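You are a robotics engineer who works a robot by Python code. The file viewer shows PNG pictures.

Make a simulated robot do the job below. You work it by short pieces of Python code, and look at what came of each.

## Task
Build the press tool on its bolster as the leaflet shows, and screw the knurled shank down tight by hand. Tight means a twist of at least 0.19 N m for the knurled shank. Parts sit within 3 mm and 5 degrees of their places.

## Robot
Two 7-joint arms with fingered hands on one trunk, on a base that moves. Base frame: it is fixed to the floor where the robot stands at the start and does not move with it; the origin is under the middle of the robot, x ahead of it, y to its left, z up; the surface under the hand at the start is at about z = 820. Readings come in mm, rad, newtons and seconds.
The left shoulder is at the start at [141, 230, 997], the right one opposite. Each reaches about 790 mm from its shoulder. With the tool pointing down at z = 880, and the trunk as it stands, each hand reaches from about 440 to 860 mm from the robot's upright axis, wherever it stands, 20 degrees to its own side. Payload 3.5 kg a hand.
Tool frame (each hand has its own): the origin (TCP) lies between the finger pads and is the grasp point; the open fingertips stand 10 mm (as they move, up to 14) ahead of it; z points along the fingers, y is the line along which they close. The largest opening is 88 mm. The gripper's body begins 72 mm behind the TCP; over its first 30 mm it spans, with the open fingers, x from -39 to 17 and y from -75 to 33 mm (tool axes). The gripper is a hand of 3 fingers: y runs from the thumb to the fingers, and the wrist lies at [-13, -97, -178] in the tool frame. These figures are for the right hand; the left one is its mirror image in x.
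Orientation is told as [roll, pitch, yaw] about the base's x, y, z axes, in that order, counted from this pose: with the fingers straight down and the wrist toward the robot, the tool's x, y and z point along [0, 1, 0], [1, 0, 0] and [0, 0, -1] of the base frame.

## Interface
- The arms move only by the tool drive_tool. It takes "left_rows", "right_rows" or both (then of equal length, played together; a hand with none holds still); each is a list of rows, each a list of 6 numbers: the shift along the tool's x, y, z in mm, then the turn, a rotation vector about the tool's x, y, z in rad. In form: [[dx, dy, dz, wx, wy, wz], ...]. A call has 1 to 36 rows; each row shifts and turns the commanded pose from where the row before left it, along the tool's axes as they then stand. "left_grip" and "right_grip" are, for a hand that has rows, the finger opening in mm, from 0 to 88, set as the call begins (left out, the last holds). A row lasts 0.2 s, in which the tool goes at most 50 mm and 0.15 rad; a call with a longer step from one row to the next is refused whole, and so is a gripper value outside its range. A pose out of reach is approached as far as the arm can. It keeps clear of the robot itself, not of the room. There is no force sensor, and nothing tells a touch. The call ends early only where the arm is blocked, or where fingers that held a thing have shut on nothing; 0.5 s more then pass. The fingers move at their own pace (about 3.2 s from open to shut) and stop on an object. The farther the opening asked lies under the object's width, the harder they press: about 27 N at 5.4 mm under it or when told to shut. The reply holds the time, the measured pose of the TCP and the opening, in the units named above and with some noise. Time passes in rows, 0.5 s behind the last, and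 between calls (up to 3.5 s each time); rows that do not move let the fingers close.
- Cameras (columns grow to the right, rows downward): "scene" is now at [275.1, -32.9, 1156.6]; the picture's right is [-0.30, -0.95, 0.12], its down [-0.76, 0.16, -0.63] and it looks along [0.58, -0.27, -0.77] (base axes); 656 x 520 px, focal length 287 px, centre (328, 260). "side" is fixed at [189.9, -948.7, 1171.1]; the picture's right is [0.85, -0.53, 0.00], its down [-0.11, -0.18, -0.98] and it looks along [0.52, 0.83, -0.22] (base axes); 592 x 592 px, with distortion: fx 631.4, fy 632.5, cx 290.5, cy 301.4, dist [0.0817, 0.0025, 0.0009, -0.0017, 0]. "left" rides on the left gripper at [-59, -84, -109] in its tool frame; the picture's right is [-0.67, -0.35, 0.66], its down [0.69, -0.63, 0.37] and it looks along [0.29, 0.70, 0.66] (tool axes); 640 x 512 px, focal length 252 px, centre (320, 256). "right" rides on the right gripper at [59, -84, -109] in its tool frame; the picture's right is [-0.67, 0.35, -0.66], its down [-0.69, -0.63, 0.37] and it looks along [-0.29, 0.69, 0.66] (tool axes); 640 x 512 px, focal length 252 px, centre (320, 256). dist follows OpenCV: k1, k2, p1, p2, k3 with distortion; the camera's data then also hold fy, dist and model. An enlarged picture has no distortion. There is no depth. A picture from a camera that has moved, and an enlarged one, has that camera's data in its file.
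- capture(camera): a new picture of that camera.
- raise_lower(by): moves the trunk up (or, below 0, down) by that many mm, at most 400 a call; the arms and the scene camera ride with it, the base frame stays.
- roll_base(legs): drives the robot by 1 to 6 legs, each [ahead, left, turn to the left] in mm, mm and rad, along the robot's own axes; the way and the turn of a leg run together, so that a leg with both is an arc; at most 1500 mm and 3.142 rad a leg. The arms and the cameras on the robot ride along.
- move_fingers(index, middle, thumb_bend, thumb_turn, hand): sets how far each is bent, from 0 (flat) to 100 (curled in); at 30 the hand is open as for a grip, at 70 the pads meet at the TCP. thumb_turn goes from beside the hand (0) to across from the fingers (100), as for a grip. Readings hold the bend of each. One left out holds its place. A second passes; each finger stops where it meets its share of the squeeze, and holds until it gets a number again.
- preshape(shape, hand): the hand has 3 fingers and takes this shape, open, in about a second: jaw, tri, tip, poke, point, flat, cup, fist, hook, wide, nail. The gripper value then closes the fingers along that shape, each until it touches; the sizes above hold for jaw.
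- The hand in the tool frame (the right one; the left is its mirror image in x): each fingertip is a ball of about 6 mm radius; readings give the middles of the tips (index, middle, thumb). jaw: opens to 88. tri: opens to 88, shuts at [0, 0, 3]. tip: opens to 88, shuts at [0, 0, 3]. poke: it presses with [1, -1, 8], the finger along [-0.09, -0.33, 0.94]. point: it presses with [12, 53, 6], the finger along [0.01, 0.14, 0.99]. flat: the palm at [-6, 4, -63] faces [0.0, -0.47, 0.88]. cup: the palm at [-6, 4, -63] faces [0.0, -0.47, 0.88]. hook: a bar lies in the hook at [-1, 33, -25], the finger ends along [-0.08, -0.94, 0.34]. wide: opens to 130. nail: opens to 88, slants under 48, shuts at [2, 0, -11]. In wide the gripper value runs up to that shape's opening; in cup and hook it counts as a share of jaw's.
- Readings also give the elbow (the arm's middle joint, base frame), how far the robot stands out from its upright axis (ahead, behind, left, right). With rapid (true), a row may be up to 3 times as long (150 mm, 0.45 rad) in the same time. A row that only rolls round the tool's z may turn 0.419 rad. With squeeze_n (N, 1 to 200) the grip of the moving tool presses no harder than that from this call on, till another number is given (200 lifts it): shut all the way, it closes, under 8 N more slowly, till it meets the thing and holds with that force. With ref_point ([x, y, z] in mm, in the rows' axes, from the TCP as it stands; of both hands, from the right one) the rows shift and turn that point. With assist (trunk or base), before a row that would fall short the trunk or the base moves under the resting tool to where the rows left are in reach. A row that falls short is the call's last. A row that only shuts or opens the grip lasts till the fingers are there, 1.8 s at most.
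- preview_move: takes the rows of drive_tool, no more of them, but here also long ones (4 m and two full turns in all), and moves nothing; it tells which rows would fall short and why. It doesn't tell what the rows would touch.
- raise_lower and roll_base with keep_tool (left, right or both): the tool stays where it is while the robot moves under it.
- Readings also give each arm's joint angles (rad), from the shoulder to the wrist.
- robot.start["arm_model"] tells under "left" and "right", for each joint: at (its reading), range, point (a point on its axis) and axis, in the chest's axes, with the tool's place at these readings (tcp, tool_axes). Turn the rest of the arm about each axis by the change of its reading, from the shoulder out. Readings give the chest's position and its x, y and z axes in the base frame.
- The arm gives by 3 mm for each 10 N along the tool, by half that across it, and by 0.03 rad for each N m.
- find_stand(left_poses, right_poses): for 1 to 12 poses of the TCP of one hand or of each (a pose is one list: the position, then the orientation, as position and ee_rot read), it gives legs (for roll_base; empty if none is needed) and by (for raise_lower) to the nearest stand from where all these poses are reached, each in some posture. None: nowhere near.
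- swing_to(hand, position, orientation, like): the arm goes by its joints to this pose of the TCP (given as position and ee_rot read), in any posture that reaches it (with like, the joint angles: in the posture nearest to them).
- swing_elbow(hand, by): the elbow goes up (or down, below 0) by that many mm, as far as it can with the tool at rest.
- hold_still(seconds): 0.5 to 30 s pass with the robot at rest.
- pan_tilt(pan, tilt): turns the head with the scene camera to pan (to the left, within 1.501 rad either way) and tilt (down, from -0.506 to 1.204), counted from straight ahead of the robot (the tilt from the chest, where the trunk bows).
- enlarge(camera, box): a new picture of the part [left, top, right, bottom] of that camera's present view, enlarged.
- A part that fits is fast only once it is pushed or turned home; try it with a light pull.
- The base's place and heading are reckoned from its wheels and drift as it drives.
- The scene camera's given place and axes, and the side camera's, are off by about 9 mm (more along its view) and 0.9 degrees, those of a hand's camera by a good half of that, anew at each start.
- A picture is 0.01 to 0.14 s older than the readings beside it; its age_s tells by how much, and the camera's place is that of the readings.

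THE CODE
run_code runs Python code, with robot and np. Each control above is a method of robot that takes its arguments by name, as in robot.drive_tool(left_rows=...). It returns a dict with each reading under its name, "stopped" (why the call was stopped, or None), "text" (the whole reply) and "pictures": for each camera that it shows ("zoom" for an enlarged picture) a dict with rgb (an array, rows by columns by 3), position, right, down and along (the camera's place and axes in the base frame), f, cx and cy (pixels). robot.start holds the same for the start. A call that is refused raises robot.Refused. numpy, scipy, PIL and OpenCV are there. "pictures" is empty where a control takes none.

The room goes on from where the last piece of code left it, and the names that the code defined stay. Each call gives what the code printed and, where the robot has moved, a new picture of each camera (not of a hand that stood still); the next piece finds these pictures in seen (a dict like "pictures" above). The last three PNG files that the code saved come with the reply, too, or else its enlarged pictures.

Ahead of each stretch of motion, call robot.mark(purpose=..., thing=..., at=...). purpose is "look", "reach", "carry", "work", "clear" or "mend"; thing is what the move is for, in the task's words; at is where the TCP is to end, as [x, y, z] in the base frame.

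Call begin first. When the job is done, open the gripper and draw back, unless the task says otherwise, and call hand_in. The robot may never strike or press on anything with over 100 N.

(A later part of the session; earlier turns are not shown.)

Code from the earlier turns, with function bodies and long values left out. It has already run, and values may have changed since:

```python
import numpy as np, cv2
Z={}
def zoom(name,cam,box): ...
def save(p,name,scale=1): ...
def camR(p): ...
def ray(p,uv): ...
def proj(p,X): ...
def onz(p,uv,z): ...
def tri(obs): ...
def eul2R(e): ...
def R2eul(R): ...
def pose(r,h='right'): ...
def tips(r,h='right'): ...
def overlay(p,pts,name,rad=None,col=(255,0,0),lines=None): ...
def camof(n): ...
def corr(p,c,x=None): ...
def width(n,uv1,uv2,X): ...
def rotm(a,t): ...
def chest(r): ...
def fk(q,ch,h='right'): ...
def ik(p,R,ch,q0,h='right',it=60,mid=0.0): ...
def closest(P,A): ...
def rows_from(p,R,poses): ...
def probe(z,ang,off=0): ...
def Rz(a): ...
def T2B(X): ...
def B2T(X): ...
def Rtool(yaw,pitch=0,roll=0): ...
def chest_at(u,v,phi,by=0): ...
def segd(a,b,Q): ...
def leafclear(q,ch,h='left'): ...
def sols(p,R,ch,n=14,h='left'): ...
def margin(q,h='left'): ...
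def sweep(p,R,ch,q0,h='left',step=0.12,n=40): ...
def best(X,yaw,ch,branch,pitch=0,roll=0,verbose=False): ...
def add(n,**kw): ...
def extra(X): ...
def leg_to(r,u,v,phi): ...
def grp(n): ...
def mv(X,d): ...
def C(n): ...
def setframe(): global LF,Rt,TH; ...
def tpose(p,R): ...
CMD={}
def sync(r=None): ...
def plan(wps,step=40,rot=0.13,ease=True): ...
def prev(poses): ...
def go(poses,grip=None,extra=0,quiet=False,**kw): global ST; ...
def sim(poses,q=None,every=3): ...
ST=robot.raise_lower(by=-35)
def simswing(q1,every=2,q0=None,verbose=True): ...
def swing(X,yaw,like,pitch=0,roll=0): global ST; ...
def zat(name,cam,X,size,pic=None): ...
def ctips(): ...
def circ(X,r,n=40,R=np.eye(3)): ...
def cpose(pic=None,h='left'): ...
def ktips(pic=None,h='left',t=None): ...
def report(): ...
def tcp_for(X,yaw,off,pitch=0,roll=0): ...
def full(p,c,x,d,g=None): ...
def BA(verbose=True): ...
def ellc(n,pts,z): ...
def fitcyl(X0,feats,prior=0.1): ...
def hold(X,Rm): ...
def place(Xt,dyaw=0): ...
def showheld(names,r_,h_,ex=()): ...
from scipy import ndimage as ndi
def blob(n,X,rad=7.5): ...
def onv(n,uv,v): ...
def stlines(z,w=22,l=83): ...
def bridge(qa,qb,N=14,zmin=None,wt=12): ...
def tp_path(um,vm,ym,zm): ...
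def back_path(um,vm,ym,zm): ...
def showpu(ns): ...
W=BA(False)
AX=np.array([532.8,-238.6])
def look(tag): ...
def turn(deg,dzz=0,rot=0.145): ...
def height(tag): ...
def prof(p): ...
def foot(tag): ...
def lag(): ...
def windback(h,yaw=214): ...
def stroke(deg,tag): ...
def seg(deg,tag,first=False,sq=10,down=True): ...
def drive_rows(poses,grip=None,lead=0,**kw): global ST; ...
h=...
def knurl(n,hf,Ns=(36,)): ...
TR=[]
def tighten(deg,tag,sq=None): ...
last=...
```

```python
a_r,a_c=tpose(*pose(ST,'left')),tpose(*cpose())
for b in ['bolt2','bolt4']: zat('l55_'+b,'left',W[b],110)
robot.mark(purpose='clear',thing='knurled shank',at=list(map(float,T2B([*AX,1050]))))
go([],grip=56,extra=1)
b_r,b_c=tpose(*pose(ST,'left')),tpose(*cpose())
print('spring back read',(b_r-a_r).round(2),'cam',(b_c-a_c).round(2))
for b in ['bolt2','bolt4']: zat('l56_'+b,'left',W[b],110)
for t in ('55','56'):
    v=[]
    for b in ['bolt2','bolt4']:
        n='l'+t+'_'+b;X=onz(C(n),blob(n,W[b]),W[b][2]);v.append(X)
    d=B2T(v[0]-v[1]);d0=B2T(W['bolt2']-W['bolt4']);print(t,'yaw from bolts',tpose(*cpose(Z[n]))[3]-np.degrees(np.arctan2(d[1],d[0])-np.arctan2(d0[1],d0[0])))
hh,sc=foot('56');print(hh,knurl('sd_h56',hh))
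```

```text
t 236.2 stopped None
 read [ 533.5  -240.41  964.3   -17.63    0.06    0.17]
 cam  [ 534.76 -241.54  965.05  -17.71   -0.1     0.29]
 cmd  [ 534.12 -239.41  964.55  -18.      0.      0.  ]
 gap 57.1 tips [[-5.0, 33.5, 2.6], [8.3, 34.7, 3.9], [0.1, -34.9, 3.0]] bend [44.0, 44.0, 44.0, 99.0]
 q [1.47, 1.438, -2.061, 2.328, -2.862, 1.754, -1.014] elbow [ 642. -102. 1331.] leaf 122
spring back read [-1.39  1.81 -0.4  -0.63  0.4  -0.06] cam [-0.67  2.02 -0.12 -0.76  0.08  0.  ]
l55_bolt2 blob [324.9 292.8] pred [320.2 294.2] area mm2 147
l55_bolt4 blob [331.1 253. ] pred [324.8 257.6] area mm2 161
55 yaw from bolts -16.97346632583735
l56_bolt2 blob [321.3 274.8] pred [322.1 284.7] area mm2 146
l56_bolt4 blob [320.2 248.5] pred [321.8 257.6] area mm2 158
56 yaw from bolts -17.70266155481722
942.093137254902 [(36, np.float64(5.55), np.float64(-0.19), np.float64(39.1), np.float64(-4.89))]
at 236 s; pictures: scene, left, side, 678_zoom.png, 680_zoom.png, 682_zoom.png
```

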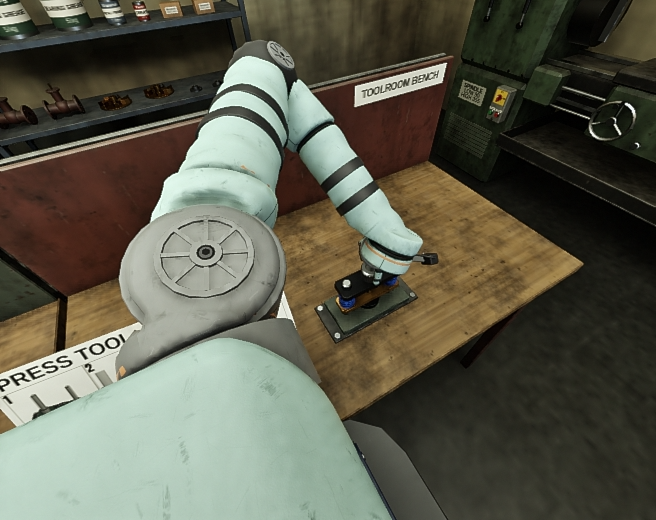

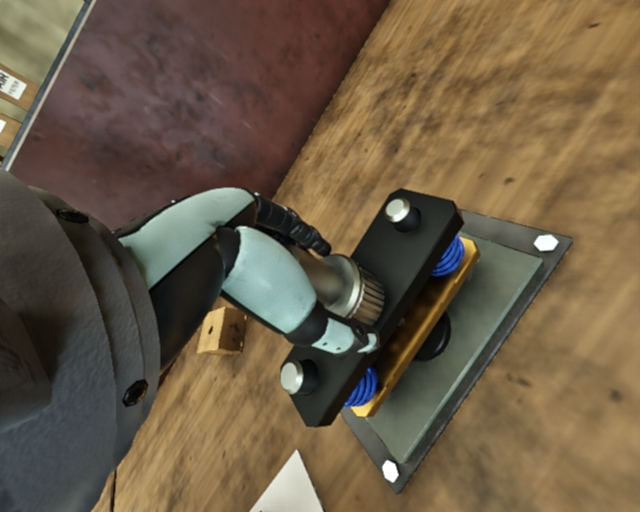

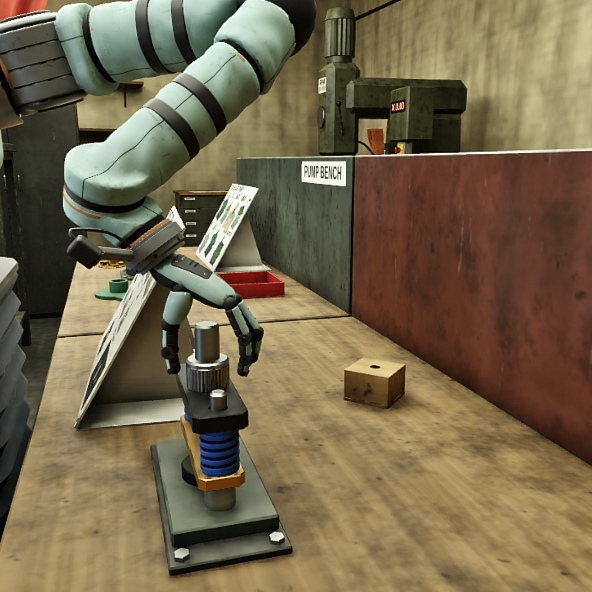

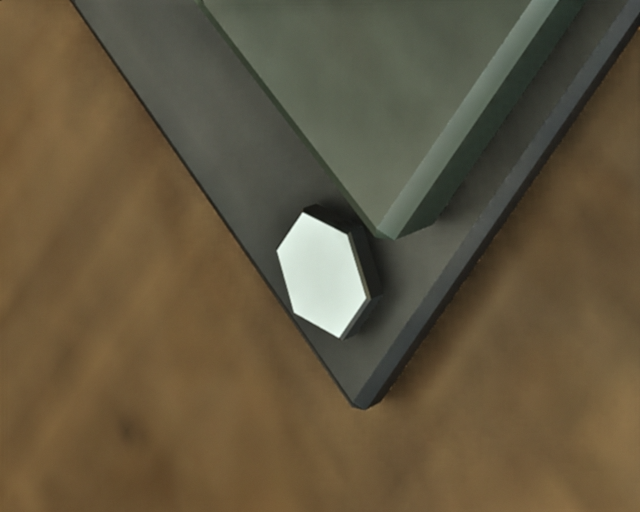

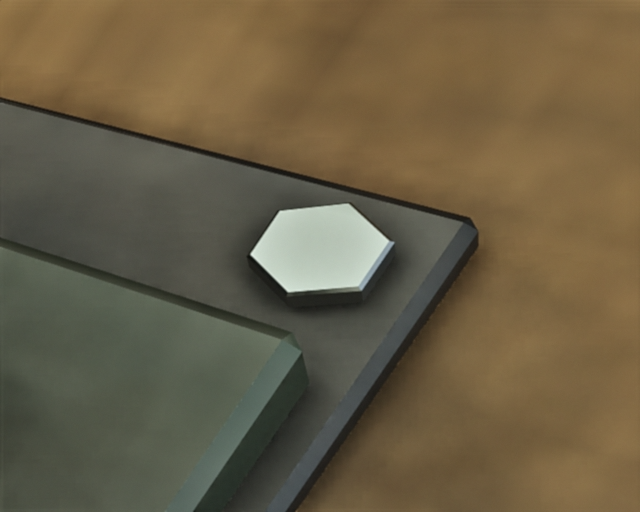

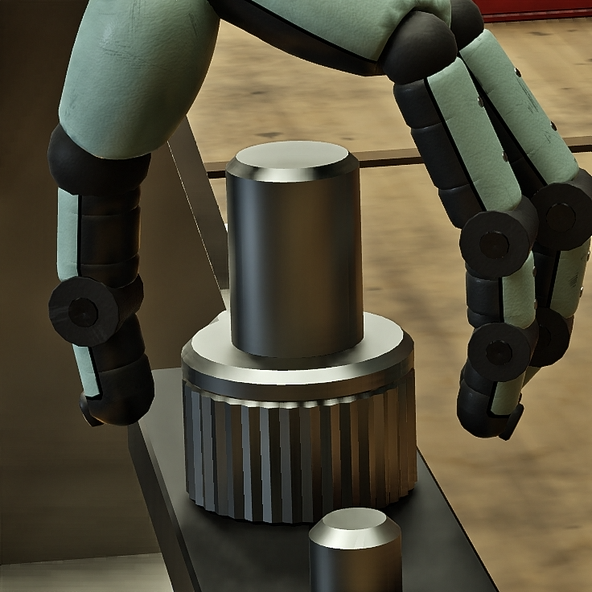

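```python
c=tpose(CMD['p'],CMD['R'])
ps=plan([[c[0],c[1]+1,1000,-5],[c[0],c[1]-3,1040,10],[500,-370,1120,25]],step=25)
t=prev(ps);print(t)
if 'every row' in t:
    robot.mark(purpose='clear',thing='press tool',at=list(map(float,ps[-1][0])))
    go(ps)
    zat('sd_fin','side',W['seat']+[0,0,62],230);zat('s60_fin','scene',W['seat']+[0,0,60],125);zat('sd_fin2','side',W['pB']-[0,0,50],110)
    A_=B2T(W['pA']);B_=B2T(W['pB'])
    L=[circ(T2B([X[0],X[1],882]),19) for X in (A_,B_)]
    save(Z['sd_fin'],'a.png');overlay(C('s60_fin'),None,'b.png',lines=L+[circ(W['pA'],7),circ(W['pB'],5)]);overlay(C('sd_fin2'),None,'c.png',lines=L+[circ(T2B([B_[0],B_[1],910]),19)])
```

```text
every row is in reach
t 239.7 stopped None
 read [ 499.6  -371.81 1121.     25.17   -0.11   -0.23]
 cam  [ 500.43 -372.19 1121.08   25.19   -0.05   -0.1 ]
 cmd  [ 500. -370. 1120.   25.    0.    0.]
 gap 56.7 tips [[-5.0, 33.5, 2.6], [8.3, 34.7, 3.9], [0.1, -34.9, 3.0]] bend [44.0, 44.0, 44.0, 99.0]
 q [1.824, 1.148, -1.881, 1.646, -2.29, 2.276, -1.22] elbow [ 566. -175. 1390.] leaf 199
at 240 s; pictures: scene, left, side, a.png, b.png, c.png
```

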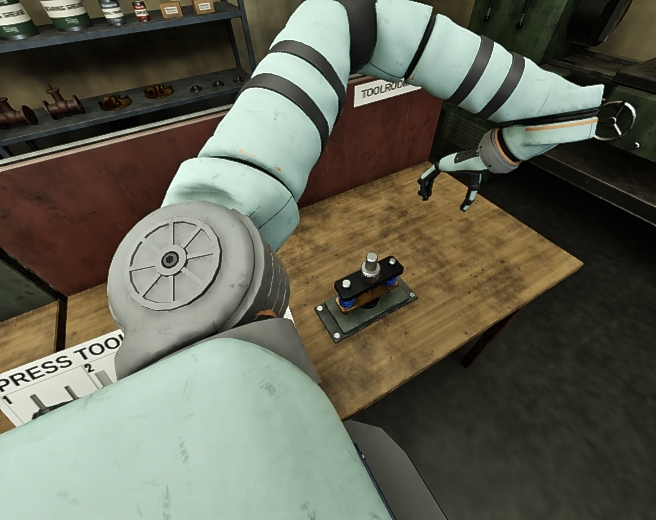

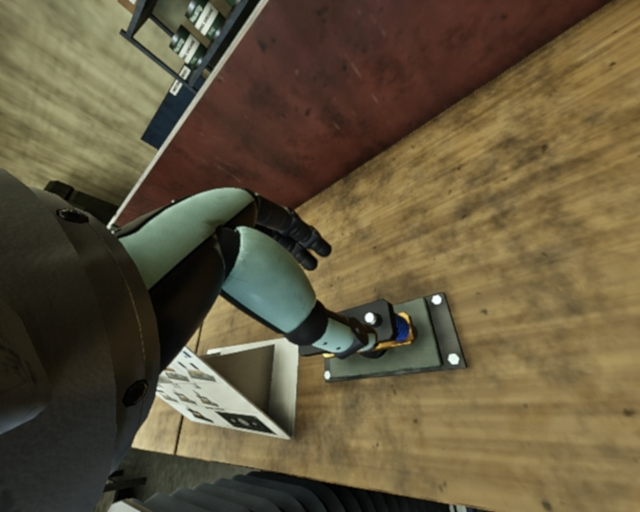

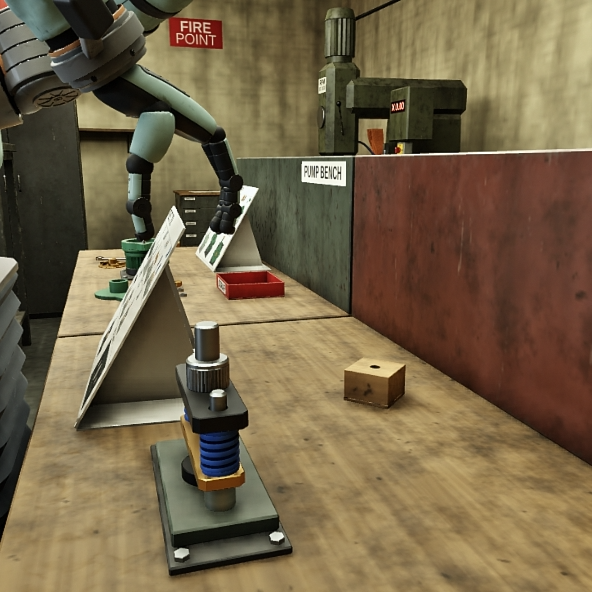

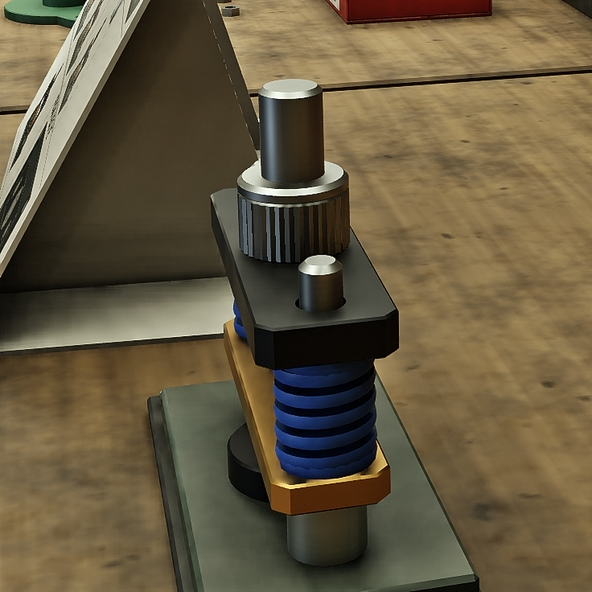

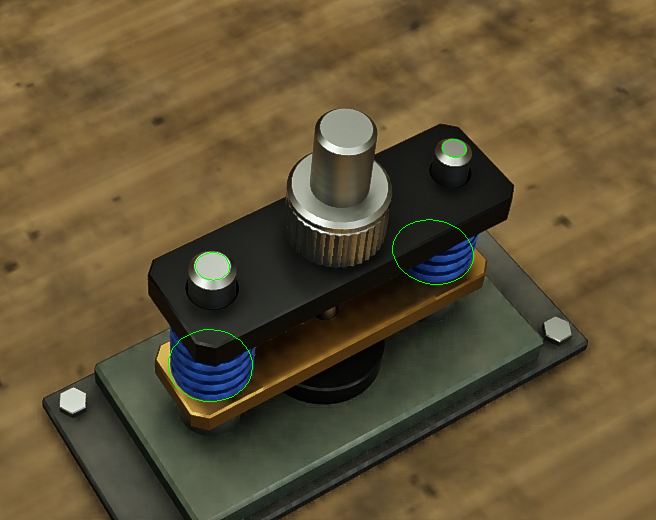

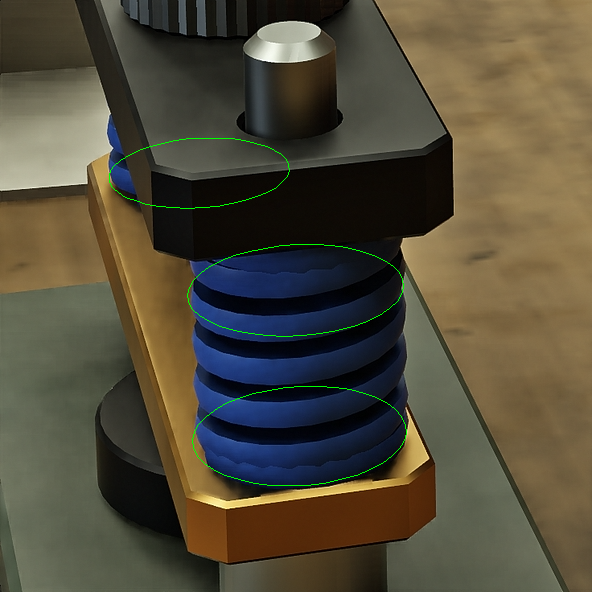

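Request:
hand_in()

```text
Handed in.
```

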